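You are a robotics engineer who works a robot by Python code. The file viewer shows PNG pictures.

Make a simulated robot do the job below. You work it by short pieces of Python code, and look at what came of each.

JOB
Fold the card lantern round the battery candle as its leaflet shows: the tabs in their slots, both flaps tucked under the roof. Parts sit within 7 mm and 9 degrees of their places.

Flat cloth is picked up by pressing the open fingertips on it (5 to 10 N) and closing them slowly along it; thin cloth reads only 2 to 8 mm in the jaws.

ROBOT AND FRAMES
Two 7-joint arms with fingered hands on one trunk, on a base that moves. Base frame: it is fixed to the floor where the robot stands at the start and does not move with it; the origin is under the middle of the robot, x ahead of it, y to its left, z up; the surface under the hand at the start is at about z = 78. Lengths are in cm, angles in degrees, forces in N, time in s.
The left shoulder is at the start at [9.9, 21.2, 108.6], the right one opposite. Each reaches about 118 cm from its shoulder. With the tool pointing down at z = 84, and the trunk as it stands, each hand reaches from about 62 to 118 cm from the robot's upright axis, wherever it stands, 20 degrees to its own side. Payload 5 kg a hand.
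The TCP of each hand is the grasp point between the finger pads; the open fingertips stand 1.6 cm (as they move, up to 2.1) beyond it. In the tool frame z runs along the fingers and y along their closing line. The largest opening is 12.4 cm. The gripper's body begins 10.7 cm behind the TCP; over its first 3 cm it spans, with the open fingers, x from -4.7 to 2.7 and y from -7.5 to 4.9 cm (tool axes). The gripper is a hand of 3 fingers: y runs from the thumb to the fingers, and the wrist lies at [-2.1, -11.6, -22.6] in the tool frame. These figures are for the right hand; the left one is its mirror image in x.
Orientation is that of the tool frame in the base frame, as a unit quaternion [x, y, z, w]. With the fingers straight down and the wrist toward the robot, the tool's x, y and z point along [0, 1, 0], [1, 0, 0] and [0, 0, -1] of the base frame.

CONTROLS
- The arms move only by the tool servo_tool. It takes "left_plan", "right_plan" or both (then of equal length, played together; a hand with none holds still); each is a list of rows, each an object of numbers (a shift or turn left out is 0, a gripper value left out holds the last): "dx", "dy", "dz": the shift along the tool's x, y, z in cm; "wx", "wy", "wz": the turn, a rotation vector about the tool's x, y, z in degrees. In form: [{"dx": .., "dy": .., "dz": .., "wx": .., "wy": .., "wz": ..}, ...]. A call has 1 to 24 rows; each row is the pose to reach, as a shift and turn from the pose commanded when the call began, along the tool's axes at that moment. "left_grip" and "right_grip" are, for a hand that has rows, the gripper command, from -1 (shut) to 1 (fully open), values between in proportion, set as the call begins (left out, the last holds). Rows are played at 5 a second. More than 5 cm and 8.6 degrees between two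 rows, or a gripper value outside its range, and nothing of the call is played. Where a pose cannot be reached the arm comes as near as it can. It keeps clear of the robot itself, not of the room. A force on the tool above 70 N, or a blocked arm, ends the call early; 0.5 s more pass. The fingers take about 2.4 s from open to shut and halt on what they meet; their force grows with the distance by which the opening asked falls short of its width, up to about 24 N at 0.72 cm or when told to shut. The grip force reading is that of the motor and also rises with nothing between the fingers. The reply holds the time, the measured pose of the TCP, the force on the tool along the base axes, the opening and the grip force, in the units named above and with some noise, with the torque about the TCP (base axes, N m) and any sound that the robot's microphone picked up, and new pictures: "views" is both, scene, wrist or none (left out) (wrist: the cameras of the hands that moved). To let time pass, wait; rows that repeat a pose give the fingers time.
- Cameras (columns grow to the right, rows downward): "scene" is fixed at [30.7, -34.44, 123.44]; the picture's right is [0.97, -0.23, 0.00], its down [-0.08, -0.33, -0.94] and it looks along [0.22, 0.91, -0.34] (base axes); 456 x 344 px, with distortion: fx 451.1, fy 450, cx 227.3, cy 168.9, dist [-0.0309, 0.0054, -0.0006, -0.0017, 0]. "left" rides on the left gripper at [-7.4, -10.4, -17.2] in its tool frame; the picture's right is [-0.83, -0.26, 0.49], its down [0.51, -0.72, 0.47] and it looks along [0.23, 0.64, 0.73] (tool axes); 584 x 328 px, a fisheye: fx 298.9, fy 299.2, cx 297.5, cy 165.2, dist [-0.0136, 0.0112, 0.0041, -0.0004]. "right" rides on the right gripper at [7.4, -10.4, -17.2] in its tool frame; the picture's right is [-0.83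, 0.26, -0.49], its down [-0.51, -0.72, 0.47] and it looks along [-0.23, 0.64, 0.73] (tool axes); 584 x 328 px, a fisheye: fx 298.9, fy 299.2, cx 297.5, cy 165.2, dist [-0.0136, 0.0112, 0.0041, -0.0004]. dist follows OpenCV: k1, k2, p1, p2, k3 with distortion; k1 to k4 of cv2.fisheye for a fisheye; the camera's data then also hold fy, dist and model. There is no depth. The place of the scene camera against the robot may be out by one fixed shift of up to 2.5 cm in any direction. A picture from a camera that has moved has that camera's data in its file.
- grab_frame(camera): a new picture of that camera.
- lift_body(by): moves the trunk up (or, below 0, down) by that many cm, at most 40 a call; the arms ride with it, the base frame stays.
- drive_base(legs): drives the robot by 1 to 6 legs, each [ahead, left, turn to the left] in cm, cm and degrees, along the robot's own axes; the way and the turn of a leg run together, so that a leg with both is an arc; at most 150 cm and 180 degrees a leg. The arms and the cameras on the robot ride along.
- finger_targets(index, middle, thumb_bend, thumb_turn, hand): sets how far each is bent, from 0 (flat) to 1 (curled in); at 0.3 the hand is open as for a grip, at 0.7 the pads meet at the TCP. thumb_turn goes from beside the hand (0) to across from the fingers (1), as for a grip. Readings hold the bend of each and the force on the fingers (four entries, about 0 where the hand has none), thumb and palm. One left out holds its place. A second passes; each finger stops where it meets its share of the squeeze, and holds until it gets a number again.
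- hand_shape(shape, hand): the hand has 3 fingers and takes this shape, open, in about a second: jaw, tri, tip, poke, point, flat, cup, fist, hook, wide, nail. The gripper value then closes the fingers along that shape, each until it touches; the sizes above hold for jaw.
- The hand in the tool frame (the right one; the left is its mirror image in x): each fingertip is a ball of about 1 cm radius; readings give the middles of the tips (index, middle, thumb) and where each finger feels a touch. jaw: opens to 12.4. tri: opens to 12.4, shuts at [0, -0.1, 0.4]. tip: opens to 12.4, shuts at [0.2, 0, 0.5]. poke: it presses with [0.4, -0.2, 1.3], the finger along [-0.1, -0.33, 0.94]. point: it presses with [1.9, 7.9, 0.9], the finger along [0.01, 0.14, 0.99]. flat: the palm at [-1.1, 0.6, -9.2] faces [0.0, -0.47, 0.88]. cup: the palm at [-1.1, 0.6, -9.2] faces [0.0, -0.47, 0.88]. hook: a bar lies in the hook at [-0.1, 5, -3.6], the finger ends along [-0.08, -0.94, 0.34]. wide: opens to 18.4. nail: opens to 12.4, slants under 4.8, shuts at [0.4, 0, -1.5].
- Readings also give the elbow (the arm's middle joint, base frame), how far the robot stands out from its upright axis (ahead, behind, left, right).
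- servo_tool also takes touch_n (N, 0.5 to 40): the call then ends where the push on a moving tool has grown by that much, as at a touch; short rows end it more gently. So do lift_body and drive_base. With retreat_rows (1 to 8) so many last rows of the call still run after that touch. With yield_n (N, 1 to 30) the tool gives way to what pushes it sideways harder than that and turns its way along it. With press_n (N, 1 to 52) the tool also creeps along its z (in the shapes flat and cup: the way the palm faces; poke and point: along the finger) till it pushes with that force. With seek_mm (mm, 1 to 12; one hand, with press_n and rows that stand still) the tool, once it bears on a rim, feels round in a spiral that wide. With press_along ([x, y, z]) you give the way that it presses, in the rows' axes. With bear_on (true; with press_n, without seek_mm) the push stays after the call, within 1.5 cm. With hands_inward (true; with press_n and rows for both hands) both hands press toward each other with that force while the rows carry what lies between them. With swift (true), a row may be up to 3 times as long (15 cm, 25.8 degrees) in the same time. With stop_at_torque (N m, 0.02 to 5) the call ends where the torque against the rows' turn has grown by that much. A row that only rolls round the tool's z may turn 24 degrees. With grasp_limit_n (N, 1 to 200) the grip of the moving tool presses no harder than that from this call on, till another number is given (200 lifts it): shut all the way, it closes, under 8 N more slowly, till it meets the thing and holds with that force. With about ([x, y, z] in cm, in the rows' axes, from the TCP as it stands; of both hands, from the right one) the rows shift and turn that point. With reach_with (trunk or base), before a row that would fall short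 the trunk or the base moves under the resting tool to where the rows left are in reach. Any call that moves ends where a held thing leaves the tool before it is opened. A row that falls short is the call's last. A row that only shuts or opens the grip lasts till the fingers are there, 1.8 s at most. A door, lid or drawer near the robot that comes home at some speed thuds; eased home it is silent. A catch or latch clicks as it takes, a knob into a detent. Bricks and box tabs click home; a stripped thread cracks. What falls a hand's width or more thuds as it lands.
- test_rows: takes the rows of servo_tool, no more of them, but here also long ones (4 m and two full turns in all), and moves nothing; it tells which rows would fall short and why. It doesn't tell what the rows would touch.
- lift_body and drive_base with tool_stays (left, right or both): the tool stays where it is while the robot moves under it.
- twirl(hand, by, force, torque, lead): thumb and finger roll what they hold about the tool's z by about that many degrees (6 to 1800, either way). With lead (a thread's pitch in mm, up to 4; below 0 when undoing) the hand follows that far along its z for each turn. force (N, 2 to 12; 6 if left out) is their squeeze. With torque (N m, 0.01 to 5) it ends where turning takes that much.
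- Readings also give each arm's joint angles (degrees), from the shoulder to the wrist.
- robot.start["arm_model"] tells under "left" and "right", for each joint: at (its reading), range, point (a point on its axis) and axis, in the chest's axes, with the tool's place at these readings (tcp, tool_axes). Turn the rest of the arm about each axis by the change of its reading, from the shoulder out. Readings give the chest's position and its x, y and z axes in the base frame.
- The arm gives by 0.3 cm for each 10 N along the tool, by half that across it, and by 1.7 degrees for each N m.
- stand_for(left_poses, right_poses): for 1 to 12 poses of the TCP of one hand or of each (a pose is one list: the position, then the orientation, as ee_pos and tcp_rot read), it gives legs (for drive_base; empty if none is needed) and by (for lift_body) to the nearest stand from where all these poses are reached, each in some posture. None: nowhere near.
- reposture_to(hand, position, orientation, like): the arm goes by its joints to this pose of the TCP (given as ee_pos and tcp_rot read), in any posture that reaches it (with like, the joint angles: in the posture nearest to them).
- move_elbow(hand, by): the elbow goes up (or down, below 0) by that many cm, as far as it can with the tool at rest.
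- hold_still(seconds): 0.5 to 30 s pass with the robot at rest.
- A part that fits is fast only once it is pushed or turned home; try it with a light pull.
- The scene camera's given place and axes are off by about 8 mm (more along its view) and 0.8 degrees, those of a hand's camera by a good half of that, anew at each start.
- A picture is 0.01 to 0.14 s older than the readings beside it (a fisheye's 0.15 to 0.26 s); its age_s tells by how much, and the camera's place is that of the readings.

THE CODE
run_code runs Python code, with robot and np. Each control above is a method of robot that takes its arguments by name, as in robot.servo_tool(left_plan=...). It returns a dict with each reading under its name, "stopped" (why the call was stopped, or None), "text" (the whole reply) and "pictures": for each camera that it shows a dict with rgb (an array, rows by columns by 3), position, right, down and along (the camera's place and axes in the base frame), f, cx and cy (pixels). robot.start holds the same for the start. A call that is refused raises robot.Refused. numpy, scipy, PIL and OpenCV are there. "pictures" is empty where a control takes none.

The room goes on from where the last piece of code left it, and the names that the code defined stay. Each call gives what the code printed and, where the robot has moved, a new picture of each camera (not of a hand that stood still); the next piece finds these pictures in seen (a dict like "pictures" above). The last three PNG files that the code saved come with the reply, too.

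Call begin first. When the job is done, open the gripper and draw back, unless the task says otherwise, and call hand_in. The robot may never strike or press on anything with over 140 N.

Request:
begin()

```text
The code runs in /workdir/runs/start0.
time_s: 0.0
left_ee_pos: [50.16, 67.19, 106.05]
left_tcp_rot: [0.707, 0.707, 0.0, 0.0]
left_wrist_force: [0.4, 0.4, 0.3]
left_torque: [-0.01, 0.0, 0.01]
left_gripper_width: 12.37
left_grip_force: 0.1
left_shape: jaw
left_bend: [0.3, 0.3, 0.3, 0.97]
left_finger forces: [0.0, 0.0, 0.0, 0.0, 0.1, 0.0]
left_fingertips: [[-0.9, 7.07, 0.29], [1.61, 7.23, 0.55], [0.05, -7.25, 0.23]]
left_joint angles: [26.8, 70.3, 57.4, 108.7, 79.9, -102.9, 1.9]
left_elbow: [9.77, 67.01, 95.37]
right_ee_pos: [59.15, 10.71, 99.78]
right_tcp_rot: [0.707, 0.707, 0.0, 0.001]
right_wrist_force: [-0.1, -0.6, -0.2]
right_torque: [-0.01, 0.02, -0.01]
right_gripper_width: 12.34
right_grip_force: 0.1
right_shape: jaw
right_bend: [0.3, 0.3, 0.3, 0.97]
right_finger forces: [0.0, 0.1, 0.0, 0.1, 0.0, 0.0]
right_fingertips: [[0.91, 7.08, 0.36], [-1.59, 7.25, 0.51], [0.06, -7.21, 0.23]]
right_joint angles: [123.4, 17.4, -68.5, 123.6, 60.2, -115.2, 92.1]
right_elbow: [56.76, -32.28, 107.49]
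trunk travel left (down, up): [-27.5, 28.8]
robot x, y, heading: [0.1, 0.22, 0.2]
stands out: [68.7, 29.7, 77.4, 40.7]
chest position: [8.27, 0.08, 109.85]
chest axes: [[0.8074, 0.0, -0.59], [0.0, 1.0, 0.0], [0.59, 0.0, 0.8074]]
at 0 s; pictures: scene, right, left
```

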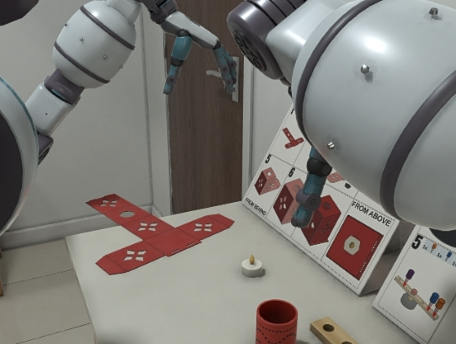

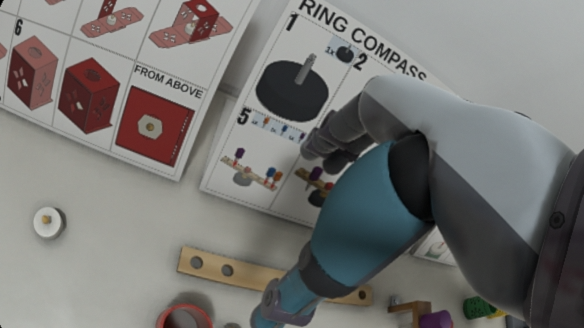

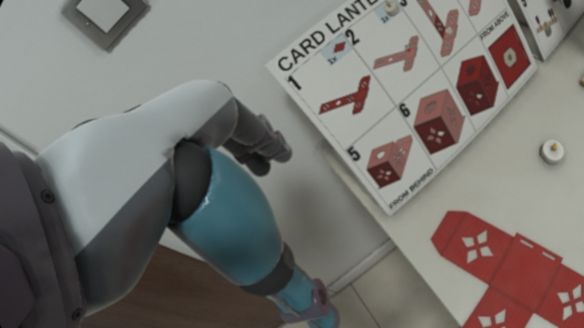

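```python
import numpy as np, cv2, os
from PIL import Image
print(os.getcwd())
s=robot.start
print(s.keys())
for k,v in s['pictures'].items():
    print(k,{a:(b if a!='rgb' else b.shape) for a,b in v.items()})
print(s['arm_model'])
def up(img,f=2,name='a.png',box=None):
    if box: img=img[box[1]:box[3],box[0]:box[2]]
    im=cv2.resize(img,None,fx=f,fy=f,interpolation=cv2.INTER_CUBIC)
    Image.fromarray(im).save(name)
up(s['pictures']['scene']['rgb'],3,'a.png')
up(s['pictures']['left']['rgb'],4,'b.png',(250,0,584,230))
up(s['pictures']['right']['rgb'],4,'c.png',(0,0,300,250))
```

```text
/workdir/runs/start0
dict_keys(['stopped', 'text', 'time_s', 'left_ee_pos', 'left_tcp_rot', 'left_wrist_force', 'left_torque', 'left_gripper_width', 'left_grip_force', 'left_shape', 'left_bend', 'left_finger forces', 'left_fingertips', 'left_joint angles', 'left_elbow', 'right_ee_pos', 'right_tcp_rot', 'right_wrist_force', 'right_torque', 'right_gripper_width', 'right_grip_force', 'right_shape', 'right_bend', 'right_finger forces', 'right_fingertips', 'right_joint angles', 'right_elbow', 'trunk travel left (down, up)', 'robot x, y, heading', 'stands out', 'chest position', 'chest axes', 'pictures', 'arm_model'])
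scene {'position': array([ 30.7 , -34.44, 123.44]), 'right': array([ 0.9727, -0.232 ,  0.    ]), 'down': array([-0.0794, -0.3328, -0.9396]), 'along': array([ 0.218 ,  0.914 , -0.3422]), 'f': 451.1, 'cx': 227.3, 'cy': 168.9, 'fy': 450.0, 'dist': array([-0.0309,  0.0054, -0.0006, -0.0017,  0.    ]), 'model': 'radial', 'age_s': 0.048, 'rgb': (344, 456, 3)}
right {'position': array([ 48.45,  18.08, 117.04]), 'right': array([ 0.26  , -0.8309,  0.492 ]), 'down': array([-0.723 , -0.5052, -0.4711]), 'along': array([ 0.64  , -0.2332, -0.7322]), 'f': 298.9, 'cx': 297.5, 'cy': 165.2, 'fy': 299.2, 'dist': array([-0.0136,  0.0112,  0.0041, -0.0004]), 'model': 'fisheye', 'age_s': 0.251, 'rgb': (328, 584, 3)}
left {'position': array([ 39.82,  59.82, 123.22]), 'right': array([-0.2607, -0.8301, -0.4928]), 'down': array([-0.721 ,  0.5069, -0.4725]), 'along': array([ 0.642 ,  0.2321, -0.7307]), 'f': 298.9, 'cx': 297.5, 'cy': 165.2, 'fy': 299.2, 'dist': array([-0.0136,  0.0112,  0.0041, -0.0004]), 'model': 'fisheye', 'age_s': 0.194, 'rgb': (328, 584, 3)}
{'left': {'at': [26.77, 70.27, 57.4, 108.74, 79.95, -102.91, 1.94], 'range': [[-66.0, 170.0], [-23.0, 147.0], [-147.0, 147.0], [2.0, 144.0], [-164.0, 164.0], [-115.0, 115.0], [-172.0, 172.0]], 'point': [[2.0, 12.8, 0.0], [2.0, 21.17, 0.0], [4.18, 34.68, -4.33], [9.72, 67.23, -11.01], [11.35, 70.29, 3.16], [13.4, 69.3, 33.1], [18.67, 69.3, 31.5]], 'axis': [[0.0, -1.0, 0.0], [0.8928, 0.0, 0.4504], [-0.1521, -0.9413, 0.3014], [0.9806, -0.1819, -0.0734], [-0.0685, 0.033, -0.9971], [-0.0098, -0.9994, -0.0324], [-0.9571, 0.0, 0.2897]], 'slides': [False, False, False, False, False, False, False], 'tcp': [36.06, 67.16, 21.72], 'tool_axes': [[0.0, 1.0, 0.0], [0.8074, 0.0, 0.59], [0.59, 0.0, -0.8074]]}, 'right': {'at': [123.41, 17.36, -68.46, 123.56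, 60.19, -115.17, 92.08], 'range': [[-66.0, 170.0], [-23.0, 147.0], [-147.0, 147.0], [2.0, 144.0], [-164.0, 164.0], [-115.0, 115.0], [-172.0, 172.0]], 'point': [[2.0, -12.79, 0.0], [2.0, -21.17, 0.0], [13.43, -25.46, 7.54], [40.22, -32.26, 26.79], [36.79, -18.61, 30.58], [24.3, 8.56, 33.35], [29.56, 8.56, 31.75]], 'axis': [[0.0, -1.0, 0.0], [0.5507, 0.0, -0.8347], [0.7967, -0.2984, 0.5256], [-0.6037, -0.3504, 0.7161], [-0.4158, 0.9048, 0.0922], [0.2901, 0.0359, 0.9563], [0.9569, -0.0006, -0.2903]], 'slides': [False, False, False, False, False, False, False], 'tcp': [46.95, 10.68, 21.96], 'tool_axes': [[0.0007, 1.0, 0.0002], [0.8077, -0.0007, 0.5895], [0.5895, -0.0003, -0.8077]]}}
at 0 s; pictures: a.png, b.png, c.png
```

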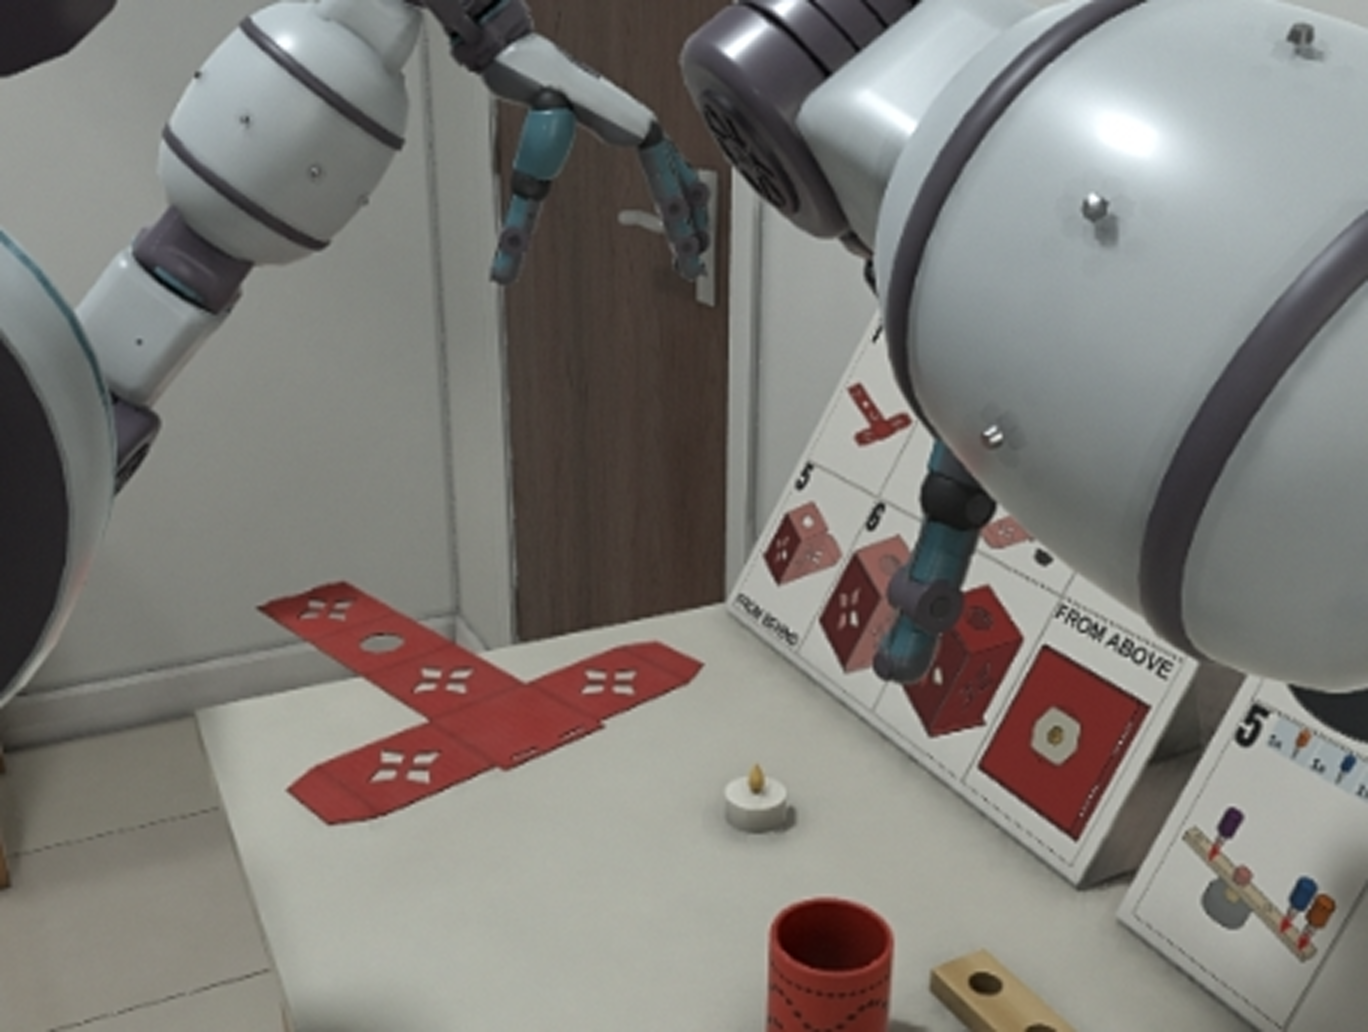

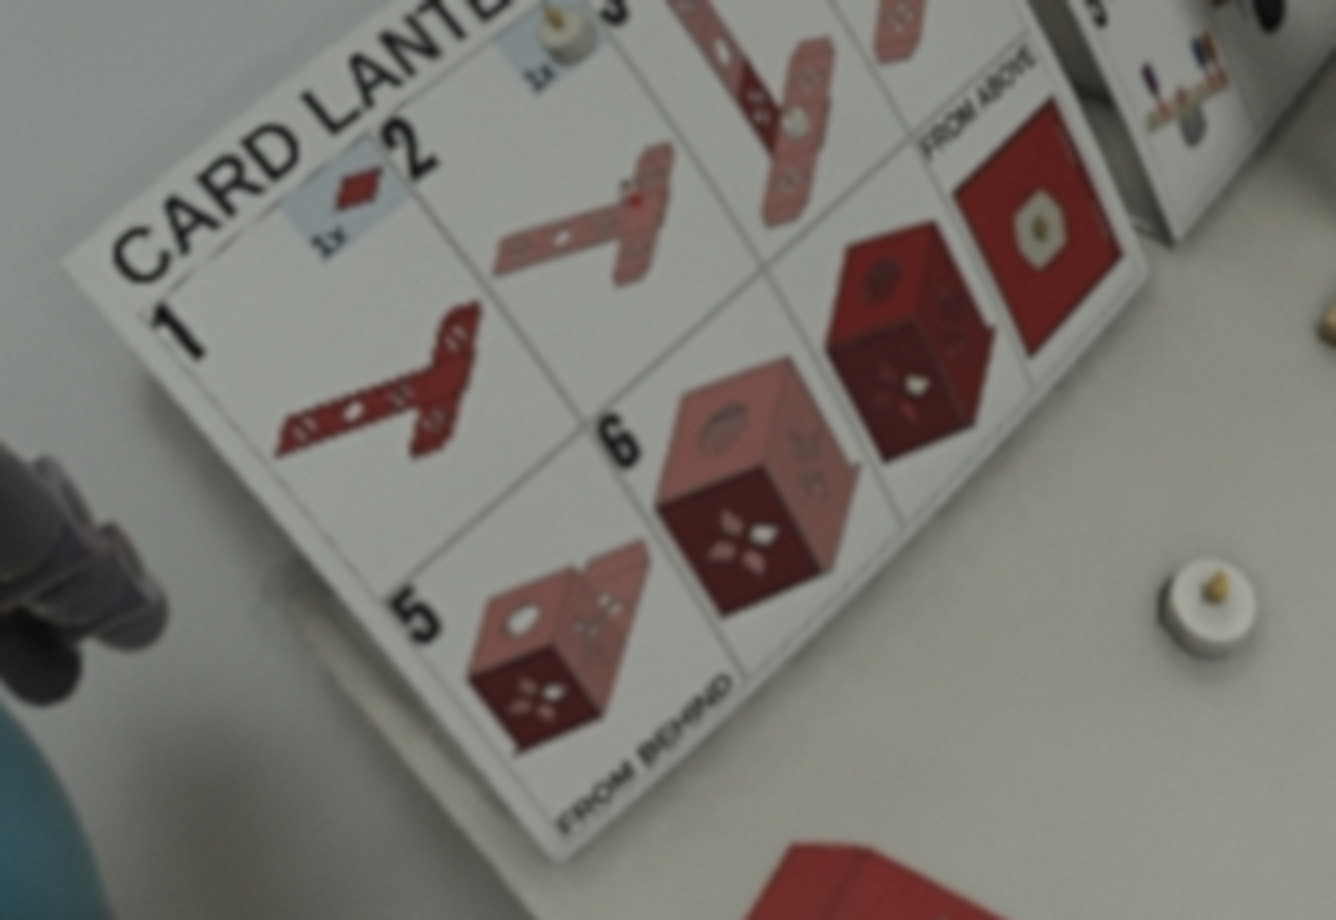

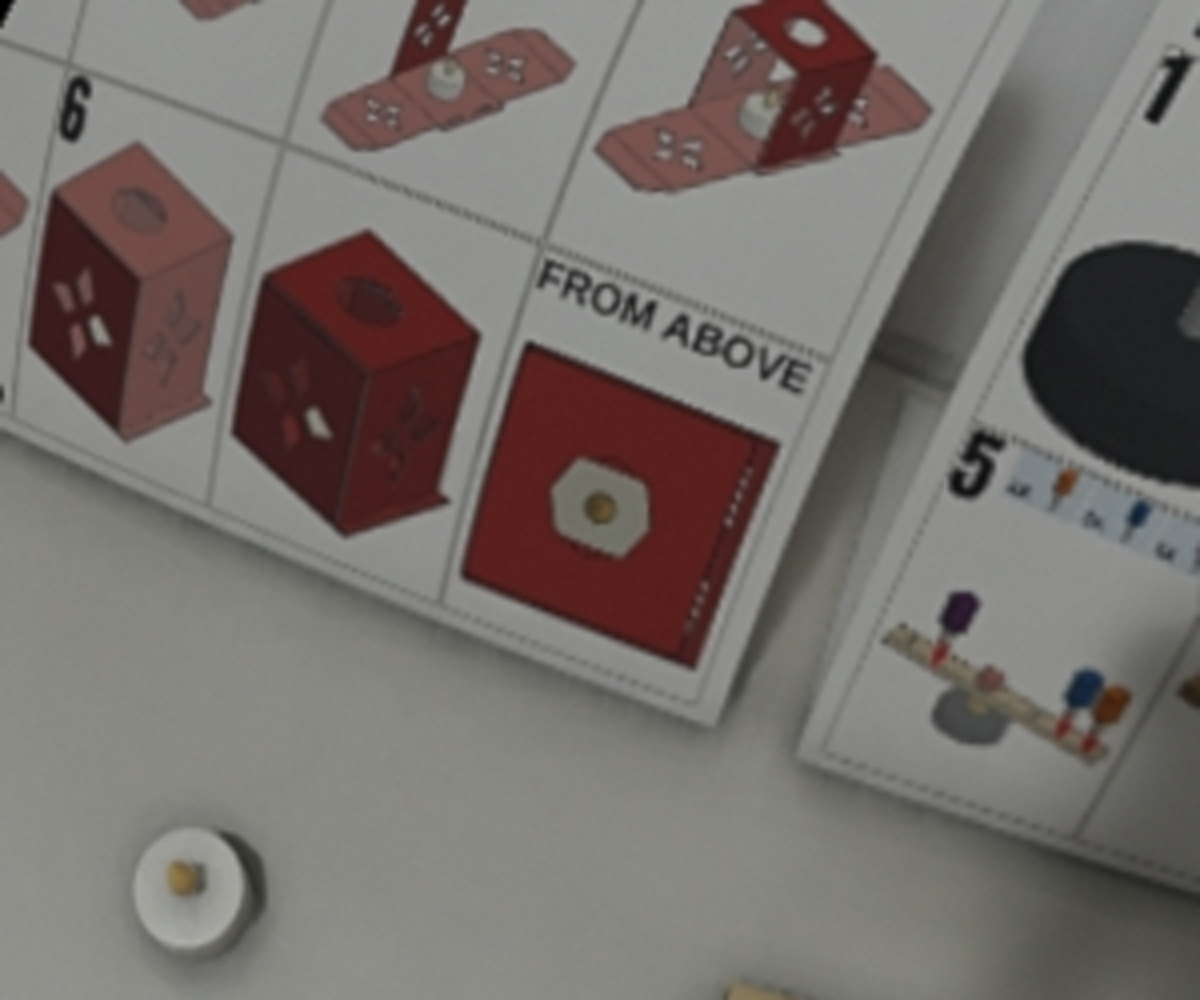

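```python
lib = r'''
import numpy as np, cv2
from PIL import Image
from scipy.spatial.transform import Rotation as Rot, Slerp
def camR(c): return np.array([c['right'],c['down'],c['along']],float)
def proj(c,P):
    P=np.asarray(P,float); sh=P.shape[:-1]; P=P.reshape(-1,3)
    X=(P-c['position'])@camR(c).T
    d=c['dist']
    if c['model']=='fisheye':
        r=np.hypot(X[:,0],X[:,1])+1e-12; th=np.arctan2(r,X[:,2])
        td=th*(1+d[0]*th**2+d[1]*th**4+d[2]*th**6+d[3]*th**8)
        x=X[:,0]/r*td; y=X[:,1]/r*td
    else:
        z=np.maximum(X[:,2],1e-3); a=X[:,0]/z; b=X[:,1]/z; r2=a*a+b*b
        k=1+d[0]*r2+d[1]*r2**2+d[4]*r2**3
        x=a*k+2*d[2]*a*b+d[3]*(r2+2*a*a); y=b*k+d[2]*(r2+2*b*b)+2*d[3]*a*b
    return np.stack([c['f']*x+c['cx'],c['fy']*y+c['cy']],-1).reshape(sh+(2,))
def ray(c,uv):
    uv=np.asarray(uv,float).reshape(-1,2); d=c['dist']
    x=(uv[:,0]-c['cx'])/c['f']; y=(uv[:,1]-c['cy'])/c['fy']
    if c['model']=='fisheye':
        td=np.hypot(x,y)+1e-12; th=td.copy()
        for i in range(20): th=td/(1+d[0]*th**2+d[1]*th**4+d[2]*th**6+d[3]*th**8)
        v=np.stack([x/td*np.sin(th),y/td*np.sin(th),np.cos(th)],-1)
    else:
        a,b=x.copy(),y.copy()
        for i in range(20):
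            r2=a*a+b*b;k=1+d[0]*r2+d[1]*r2**2+d[4]*r2**3
            a,b=(x-2*d[2]*a*b-d[3]*(r2+2*a*a))/k,(y-d[2]*(r2+2*b*b)-2*d[3]*a*b)/k
        v=np.stack([a,b,np.ones_like(a)],-1); v/=np.linalg.norm(v,axis=1)[:,None]
    return v@camR(c)
def onz(c,uv,z):
    v=ray(c,uv); t=(z-c['position'][2])/v[:,2]
    return (c['position']+v*t[:,None]).squeeze()
def tri(obs):
    A=np.zeros((3,3));b=np.zeros(3)
    for c,uv in obs:
        v=ray(c,uv)[0];M=np.eye(3)-np.outer(v,v);A+=M;b+=M@c['position']
    P=np.linalg.solve(A,b)
    return P,[np.round(proj(c,P)-uv,1) for c,uv in obs]
def up(img,f=2,name='a.png',box=None):
    if isinstance(img,dict): img=img['rgb']
    if box: img=img[box[1]:box[3],box[0]:box[2]]
    im=cv2.resize(np.ascontiguousarray(img),None,fx=f,fy=f,interpolation=cv2.INTER_CUBIC)
    if name: Image.fromarray(im).save(name)
    return im
def ortho(c,x0,x1,y0,y1,z,s=20,name=None,grid=5,gain=1.0):
    # picture: up = +x, left = +y
    xs=x1-(np.arange(int((x1-x0)*s))+.5)/s; ys=y1-(np.arange(int((y1-y0)*s))+.5)/s
    X,Y=np.meshgrid(xs,ys,indexing='ij'); P=np.stack([X,Y,np.full_like(X,z)],-1)
    uv=proj(c,P).astype(np.float32)
    im=cv2.remap(c['rgb'],uv[...,0],uv[...,1],cv2.INTER_CUBIC)
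    im=np.clip(im*gain,0,255).astype(np.uint8)
    if grid:
        for x in np.arange(np.ceil(x0/grid)*grid,x1,grid):
            r=int((x1-x)*s); cv2.putText(im,'%g'%x,(2,r-2),0,.45,(0,0,255),1)
            for y in np.arange(np.ceil(y0/grid)*grid,y1,grid):
                q=int((y1-y)*s); cv2.drawMarker(im,(q,r),(0,0,255),cv2.MARKER_CROSS,7,1)
        for y in np.arange(np.ceil(y0/grid)*grid,y1,grid):
            cv2.putText(im,'%g'%y,(int((y1-y)*s)+2,14),0,.45,(0,0,255),1)
    if name: Image.fromarray(im).save(name)
    return im
def virt(c,target,fov=40,W=900,H=700,upv=(0,0,1),name=None,gain=1.0):
    a=np.asarray(target,float)-c['position'];a/=np.linalg.norm(a)
    r=np.cross(a,upv);r/=np.linalg.norm(r);d=np.cross(a,r)
    f=W/2/np.tan(np.radians(fov/2))
    U,V=np.meshgrid(np.arange(W)-W/2,np.arange(H)-H/2)
    P=c['position']+a*100+r*(U/f*100)[...,None]+d*(V/f*100)[...,None]
    uv=proj(c,P).astype(np.float32)
    im=cv2.remap(c['rgb'],uv[...,0],uv[...,1],cv2.INTER_CUBIC)
    im=np.clip(im*gain,0,255).astype(np.uint8)
    if name: Image.fromarray(im).save(name)
    return dict(position=c['position'],right=r,down=d,along=a,f=f,fy=f,cx=W/2,cy=H/2,dist=np.zeros(5),model='radial',rgb=im)
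'''
open('lib.py','w').write(lib); exec(lib)
np.set_printoptions(precision=2,suppress=True,linewidth=160)
P0=robot.start['pictures']
ortho(P0['scene'],20,100,-10,90,78,12,'a.png')
ortho(P0['left'],20,100,-10,90,78,12,'b.png')
ortho(P0['right'],20,100,-40,60,78,12,'c.png')
print(tri([(P0['scene'],(252,256)),(P0['left'],(554,146)),(P0['right'],(45.5,219))]))
```

```text
(array([52.53, 33.7 , 80.71]), [array([ 5.2, -0.5]), array([2.8, 3.9]), array([-2.6, -0.2])])
at 0 s; pictures: a.png, b.png, c.png
```

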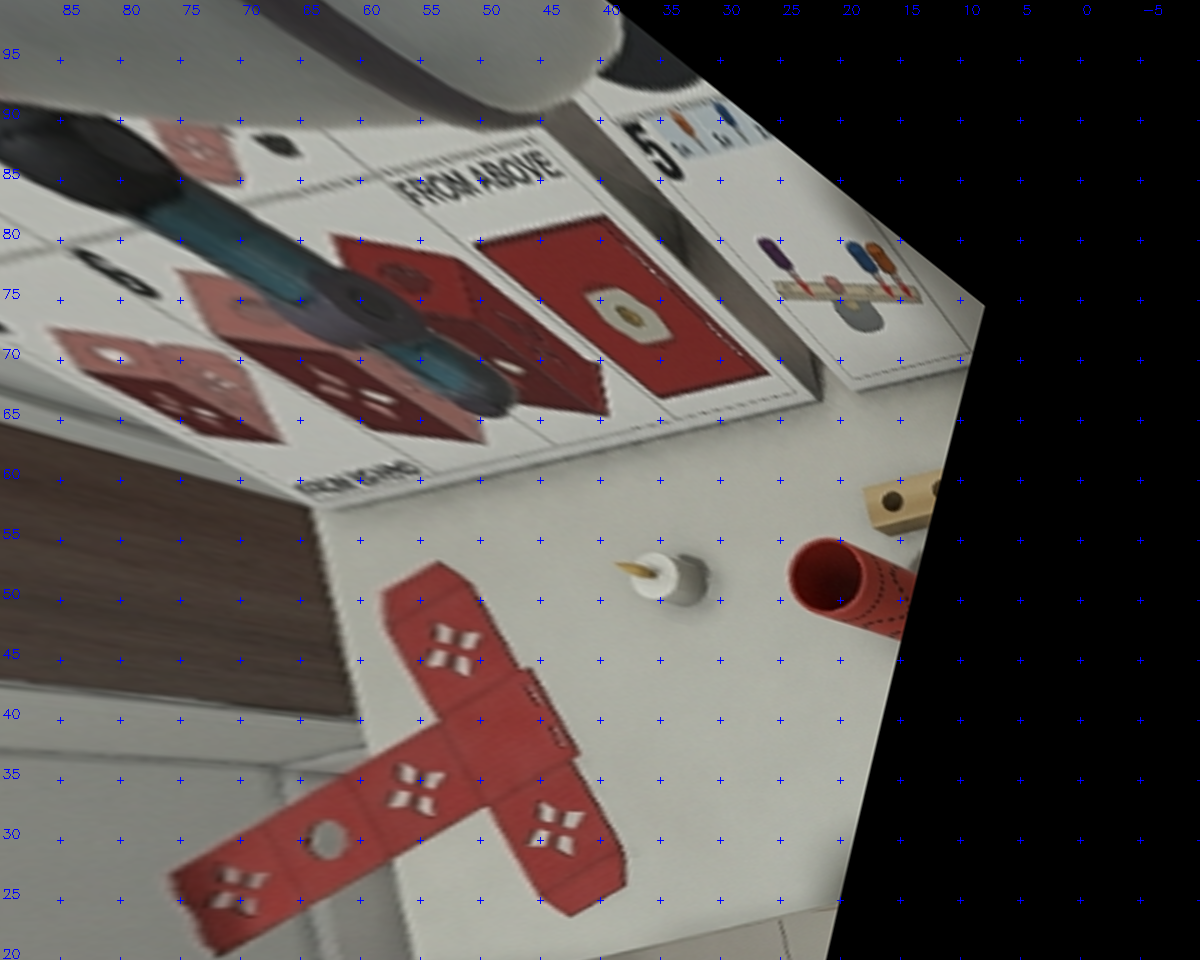

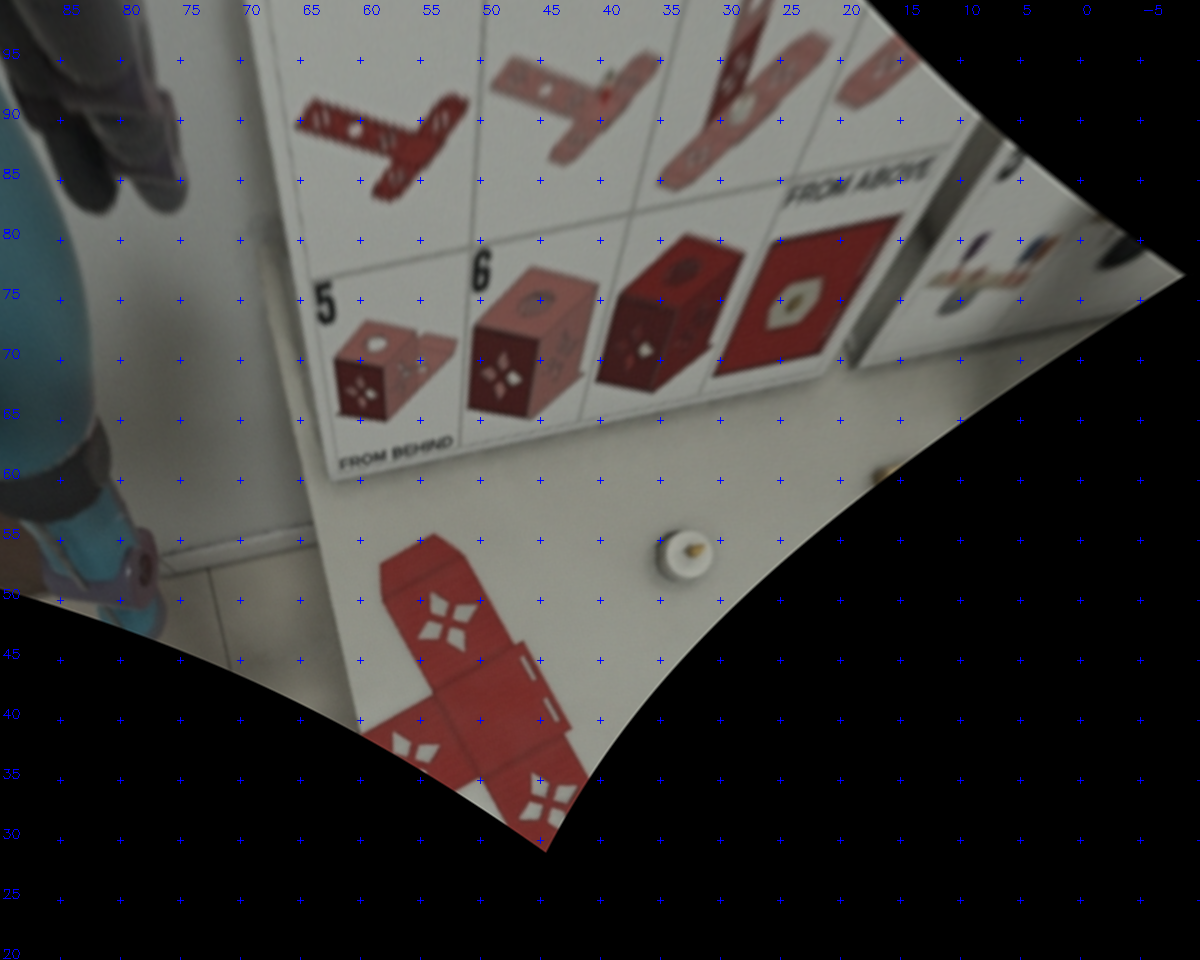

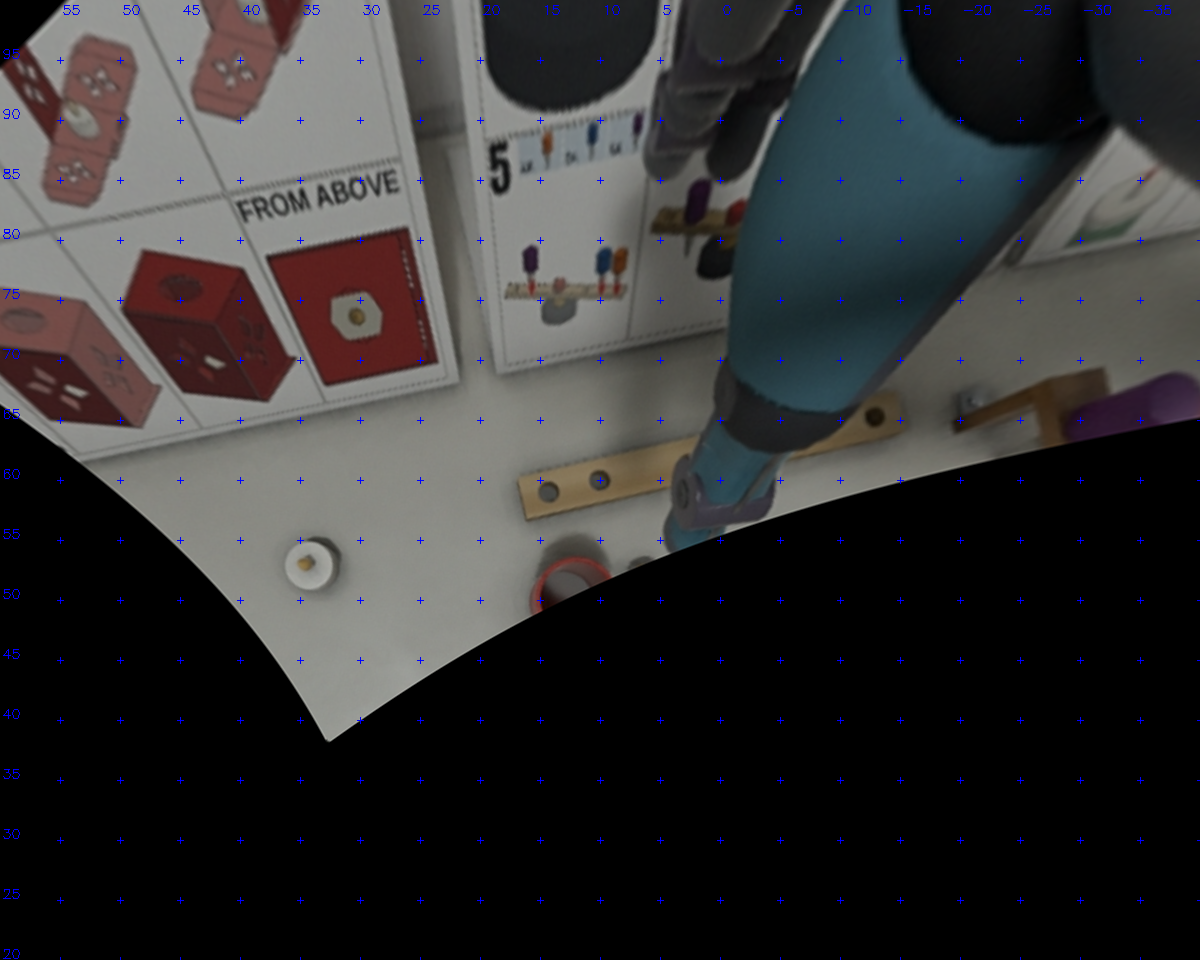

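```python
lib2 = r'''
ST=dict(robot.start)
def upd(r):
    for k,v in r.items():
        if k not in('pictures',): ST[k]=v
    return r
def pose(h): return np.array(ST[h+'_ee_pos'],float),Rot.from_quat(ST[h+'_tcp_rot'])
CMD={h:pose(h) for h in('left','right')}
def sync(h=None):
    for k in ([h] if h else ['left','right']): CMD[k]=pose(k)
def unit(v): v=np.asarray(v,float); return v/np.linalg.norm(v)
def frame(z,y):
    z=unit(z); y=np.asarray(y,float); y=unit(y-z*(y@z)); return Rot.from_matrix(np.stack([np.cross(y,z),y,z],1))
def rows_from(p0,R0,poses):
    out=[]
    for p,R in poses:
        d=R0.inv().apply(np.asarray(p)-p0); w=np.degrees((R0.inv()*R).as_rotvec())
        out.append(dict(dx=float(d[0]),dy=float(d[1]),dz=float(d[2]),wx=float(w[0]),wy=float(w[1]),wz=float(w[2])))
    return out
def interp(p0,R0,p1,R1,step=3,astep=7,n=None):
    p1=np.asarray(p1,float); rv=(R0.inv()*R1).as_rotvec()
    if n is None: n=max(1,int(np.ceil(max(np.linalg.norm(p1-p0)/step,np.degrees(np.linalg.norm(rv))/astep))))
    return [(p0+(p1-p0)*t,R0*Rot.from_rotvec(rv*t)) for t in np.arange(1,n+1)/n]
def show(h,r=None):
    p,R=pose(h)
    print(h,'t',ST['time_s'],'p',p,'z',R.as_matrix()[:,2],'y',R.as_matrix()[:,1],'F',ST[h+'_wrist_force'],'w',ST[h+'_gripper_width'],'gf',ST[h+'_grip_force'],'ff',ST[h+'_finger forces'],'stop',ST['stopped'])
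def extra(r):
    keys=('left_','right_','time_s','trunk travel','robot x','stands out','chest ','at ')
    L=[l for l in r['text'].split('\n') if l and not l.startswith(keys)]
    L+=[l for l in r['text'].split('\n') if 'touch' in l and l not in L]
    if L: print('   >>',' | '.join(L))
def play(h,poses,grip=None,quiet=False,**kw):
    r=None
    for i in range(0,len(poses),24):
        ch=poses[i:i+24]; a={h+'_plan':rows_from(*CMD[h],ch)}
        if grip is not None: a[h+'_grip']=grip
        r=upd(robot.servo_tool(**a,**kw))
        p,R=pose(h); pe=np.linalg.norm(p-ch[-1][0]); ae=np.degrees((R.inv()*ch[-1][1]).magnitude())
        if not quiet or r['stopped']: extra(r)
        if r['stopped'] or pe>0.6 or ae>2.5 or 'press_n' in kw or 'yield_n' in kw:
            sync(h)
            if not('press_n' in kw): print('  off by %.2f cm %.1f deg'%(pe,ae)); break
        else: CMD[h]=(np.array(ch[-1][0],float),ch[-1][1])
    if not quiet: show(h)
    return r
def move(h,p=None,R=None,step=3,astep=7,grip=None,hold=0,**kw):
    p0,R0=CMD[h]
    if p is None: p=p0
    if R is None: R=R0
    ps=interp(p0,R0,p,R,step,astep); ps+=[ps[-1]]*hold
    return play(h,ps,grip,**kw)
def test(h,poses):
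    r=robot.test_rows(**{h+'_plan':rows_from(*CMD[h],poses)}); print(r['text'][:900]); return r
def grab(cam):
    r=robot.grab_frame(camera=cam); return r['pictures'][cam]
AM=robot.start['arm_model']
def fk(h,q,chest=None):
    m=AM[h]; R=np.eye(3); t=np.zeros(3); pts=[]; axs=[]
    for i in range(7):
        a=np.array(m['axis'][i]); a=a/np.linalg.norm(a); p=np.array(m['point'][i])
        pts.append(R@p+t); axs.append(R@a)
        Ri=Rot.from_rotvec(a*np.radians(q[i]-m['at'][i])).as_matrix()
        t=t+R@(p-Ri@p); R=R@Ri
    tcp=R@np.array(m['tcp'])+t; T=R@np.array(m['tool_axes']).T
    cp,cR=chest if chest is not None else (np.array(ST['chest position']),np.array(ST['chest axes']).T)
    return cR@tcp+cp,cR@T,np.array(pts)@cR.T+cp,np.array(axs)@cR.T
'''
open('lib2.py','w').write(lib2); exec(lib2)
for h in('left','right'):
    p,T,pts,axs=fk(h,ST[h+'_joint angles']); print(p,ST[h+'_ee_pos']); print(T); print(pts)
Rd=frame([0,0,-1],[1,0,0])
r=test('left',[(np.array([45,67,106.]),Rd),(np.array([38,60,106.]),Rd),(np.array([33,62,102.]),Rd)])
print(r.keys())
```

```text
[ 50.21  67.28 106.15] [50.16, 67.19, 106.05]
[[-0.  1.  0.]
 [ 1.  0.  0.]
 [ 0.  0. -1.]]
[[  9.88  12.88 108.67]
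 [  9.88  21.25 108.67]
 [  9.09  34.76 103.89]
 [  9.63  67.32  95.25]
 [ 19.3   70.38 105.73]
 [ 38.62  69.4  128.7 ]
 [ 41.93  69.4  124.3 ]]
[59.12 10.71 99.84] [59.15, 10.71, 99.78]
[[ 0.  1. -0.]
 [ 1. -0. -0.]
 [-0. -0. -1.]]
[[  9.88 -12.71 108.67]
 [  9.88 -21.09 108.67]
 [ 23.56 -25.39 108.01]
 [ 56.54 -32.21 107.74]
 [ 56.01 -18.56 112.81]
 [ 47.56   8.62 122.4 ]
 [ 50.86   8.61 118.  ]]
every row is in reach
left fingertips at the last pose, as now bent (base frame): [[40.1, 61.1, 101.6], [40.2, 63.6, 101.5], [25.8, 62.0, 101.8]]
dict_keys(['stopped', 'text', 'every row is in reach', 'left fingertips at the last pose, as now bent (base frame)', 'pictures'])
at 0 s; pictures: scene
```

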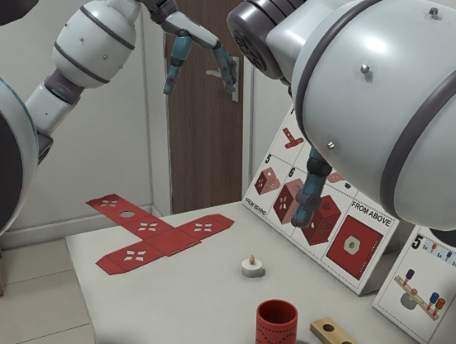

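```python
r=move('left',[32,68,98],Rd,hold=2)
L1=grab('left')
up(L1,2,'a.png')
ortho(L1,15,65,30,85,78,20,'b.png',gain=1.3)
print(ST['left_joint angles'],ST['left_elbow'])
```

```text
>> left joints allow a turn about the tool's z of: [110.0, -100.0]
left t 2.3 p [32.08 68.22 97.98] z [ 0.  0. -1.] y [1. 0. 0.] F [0.0, -0.6, -0.1] w 12.37 gf 0.1 ff [0.0, 0.0, 0.0, 0.0, 0.0, 0.0] stop None
[-7.9, 51.1, 90.9, 121.0, 89.2, -99.6, -7.9] [-9.22, 60.66, 89.11]
at 2 s; pictures: scene, left, a.png, b.png
```

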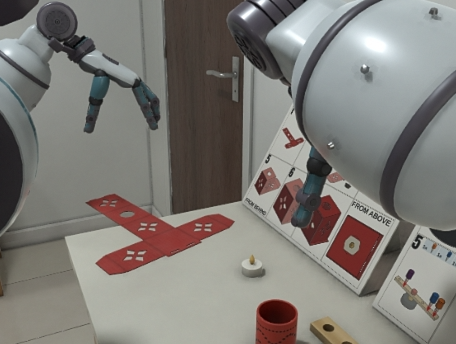

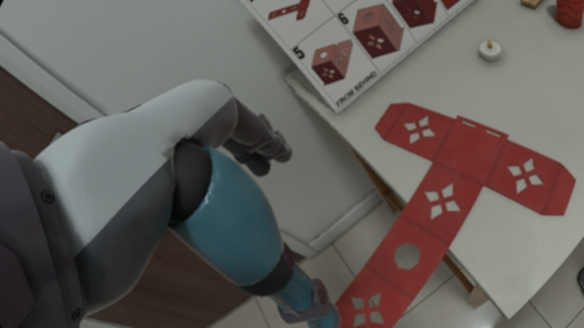

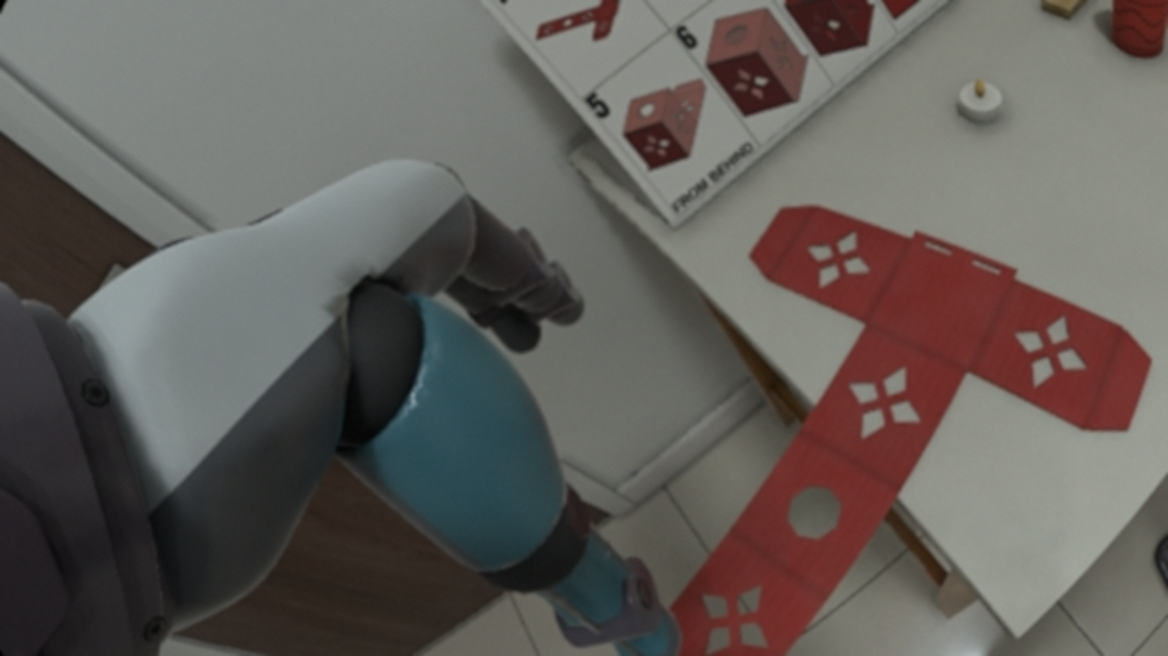

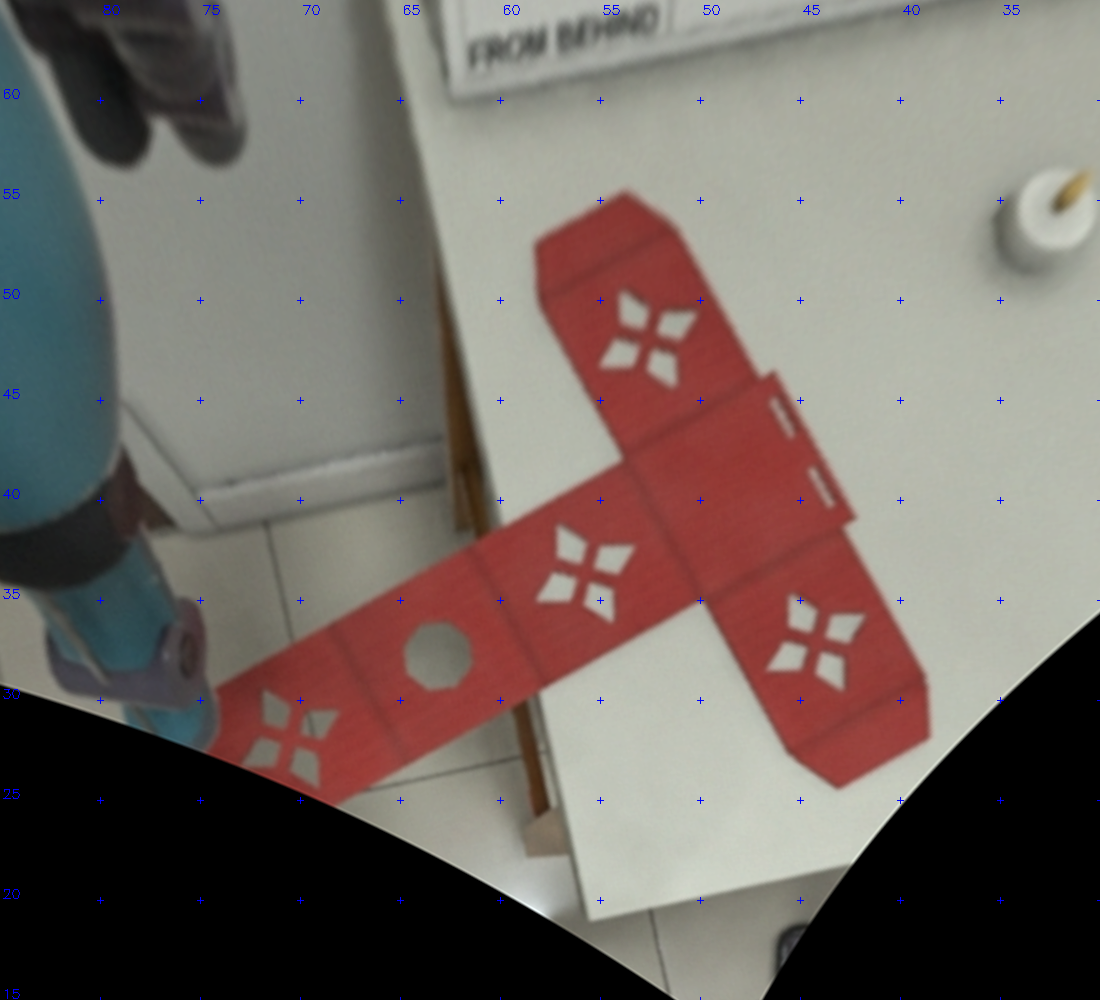

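```python
c=P0['left']
bl=onz(c,(390,215),78); br=onz(c,(537,67),78); print(bl,br)
e=unit(bl-br); v=ray(c,(265,65))[0]; t=((bl-c['position'])@e)/(v@e); tl=c['position']+t*v; print(tl, e)
R30=frame([0.5,0,-0.866],[0.866,0,0.5])
test('left',[(np.array([45,62,102.]),R30),(np.array([57,54,100.]),R30)])
```

```text
[59.93 62.23 78.  ] [68.89 21.28 78.  ]
[ 74.36  65.39 104.18] [-0.21  0.98  0.  ]
every row is in reach
left fingertips at the last pose, as now bent (base frame): [[63.4, 53.1, 103.2], [63.5, 55.6, 103.2], [50.9, 54.0, 96.2]]
at 2 s; pictures: scene
```

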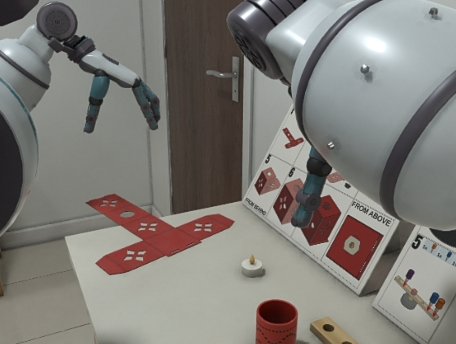

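```python
r=move('left',[57,54,101],R30,hold=2)
L2=grab('left')
def rectify(c,o,u,v,W,H,s,name,gain=1.3):
    U,V=np.meshgrid((np.arange(int(W*s))+.5)/s,(np.arange(int(H*s))+.5)/s)
    P=o+u*U[...,None]+v*V[...,None]
    uv=proj(c,P).astype(np.float32)
    im=np.clip(cv2.remap(c['rgb'],uv[...,0],uv[...,1],cv2.INTER_CUBIC)*gain,0,255).astype(np.uint8)
    if name: Image.fromarray(im).save(name)
    return im
rectify(L2,tl,-e,unit(bl-tl),43,31,32,'a.png');
```

```text
>> left joints allow a turn about the tool's z of: [200.0, -130.0]
left t 4.9 p [ 56.92  54.07 100.79] z [ 0.5  -0.   -0.87] y [ 0.87 -0.    0.5 ] F [-0.2, -0.5, -0.5] w 12.37 gf 0.0 ff [0.1, 0.1, 0.1, 0.0, 0.1, 0.1] stop None
at 5 s; pictures: scene, left, a.png
```

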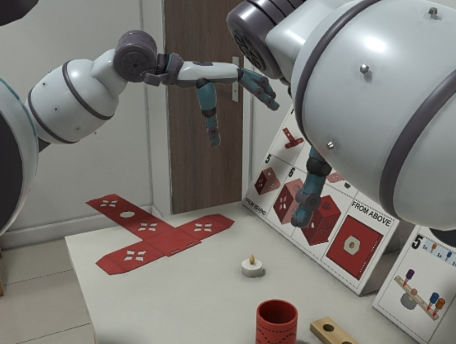

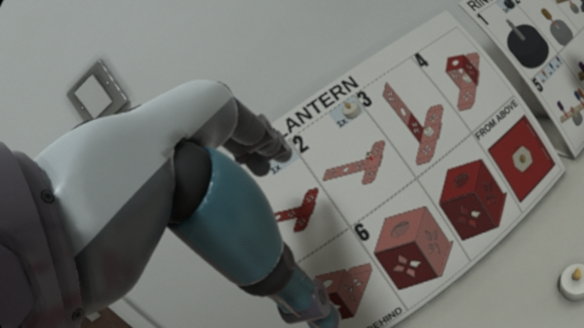

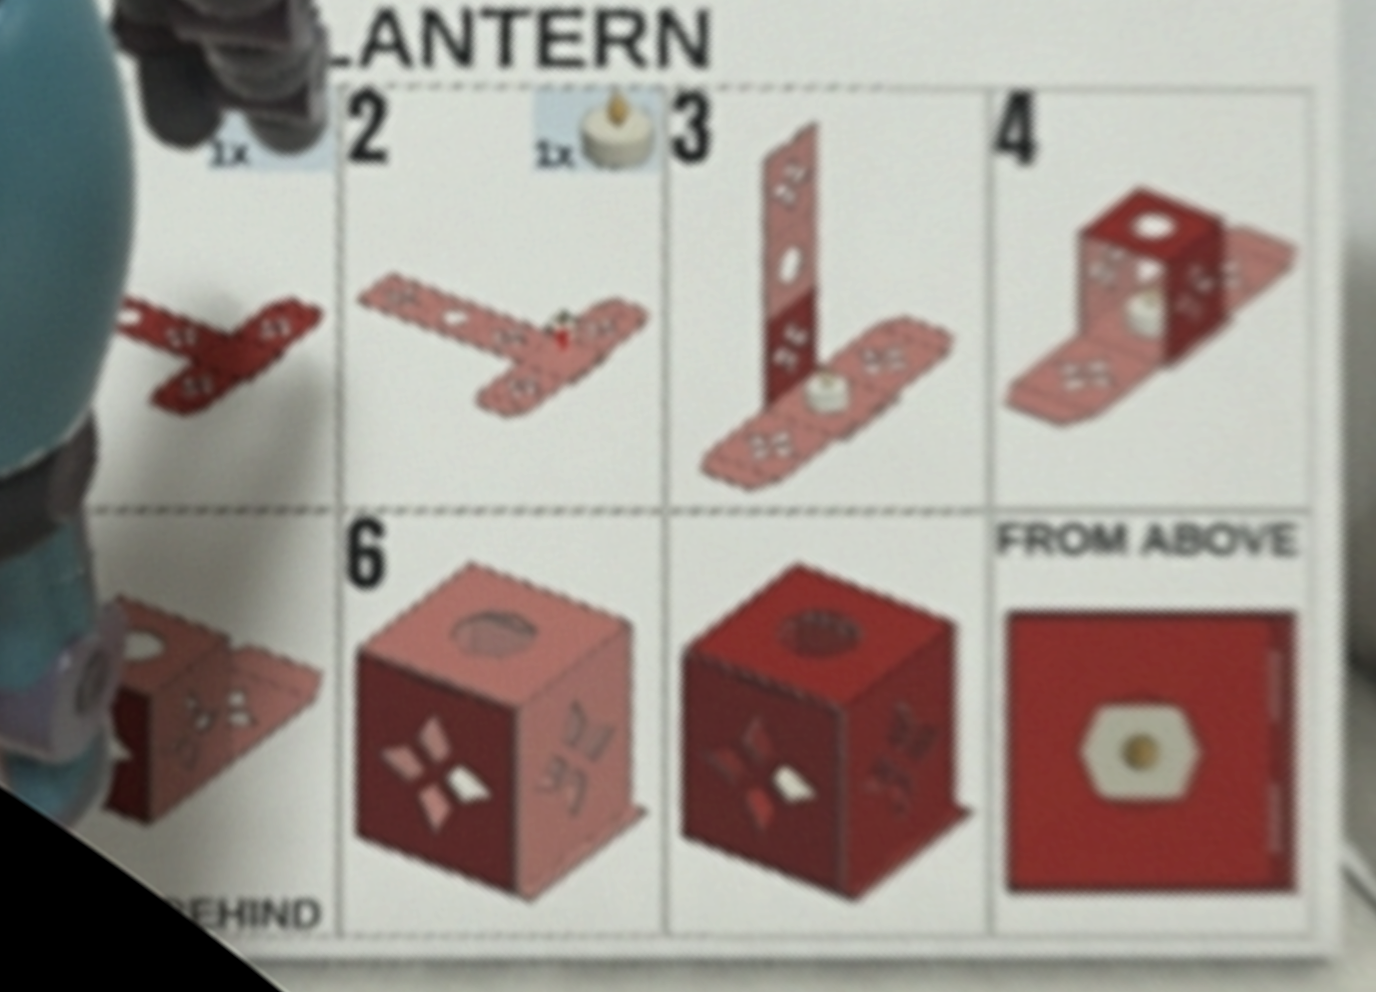

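```python
print(onz(P0['scene'],[(0,296),(10,248),(165,225)],0))
r=move('left',[35,72,100],Rd)
r=move('left',[22,84,92],Rd,hold=2)
L3=grab('left')
ortho(L3,15,50,50,85,78,30,'a.png',gain=1.3)
up(L3,2,'b.png');
```

```text
[[-29.68 155.14   0.  ]
 [-34.15 200.37  -0.  ]
 [ 50.5  208.58   0.  ]]
   >> left joints allow a turn about the tool's z of: [90.0, -100.0]
left t 7.4 p [ 35.02  71.99 100.12] z [ 0.01  0.   -1.  ] y [1.   0.   0.01] F [-0.8, 0.0, 0.9] w 12.37 gf 0.1 ff [0.0, 0.0, 0.0, 0.1, 0.0, 0.0] stop None
   >> left joints allow a turn about the tool's z of: [90.0, -140.0]
left t 9.4 p [21.89 83.73 91.94] z [ 0.  0. -1.] y [1. 0. 0.] F [0.1, -0.9, 0.0] w 12.37 gf 0.2 ff [0.0, 0.0, 0.1, 0.0, 0.1, 0.0] stop None
at 9 s; pictures: scene, left, a.png, b.png
```

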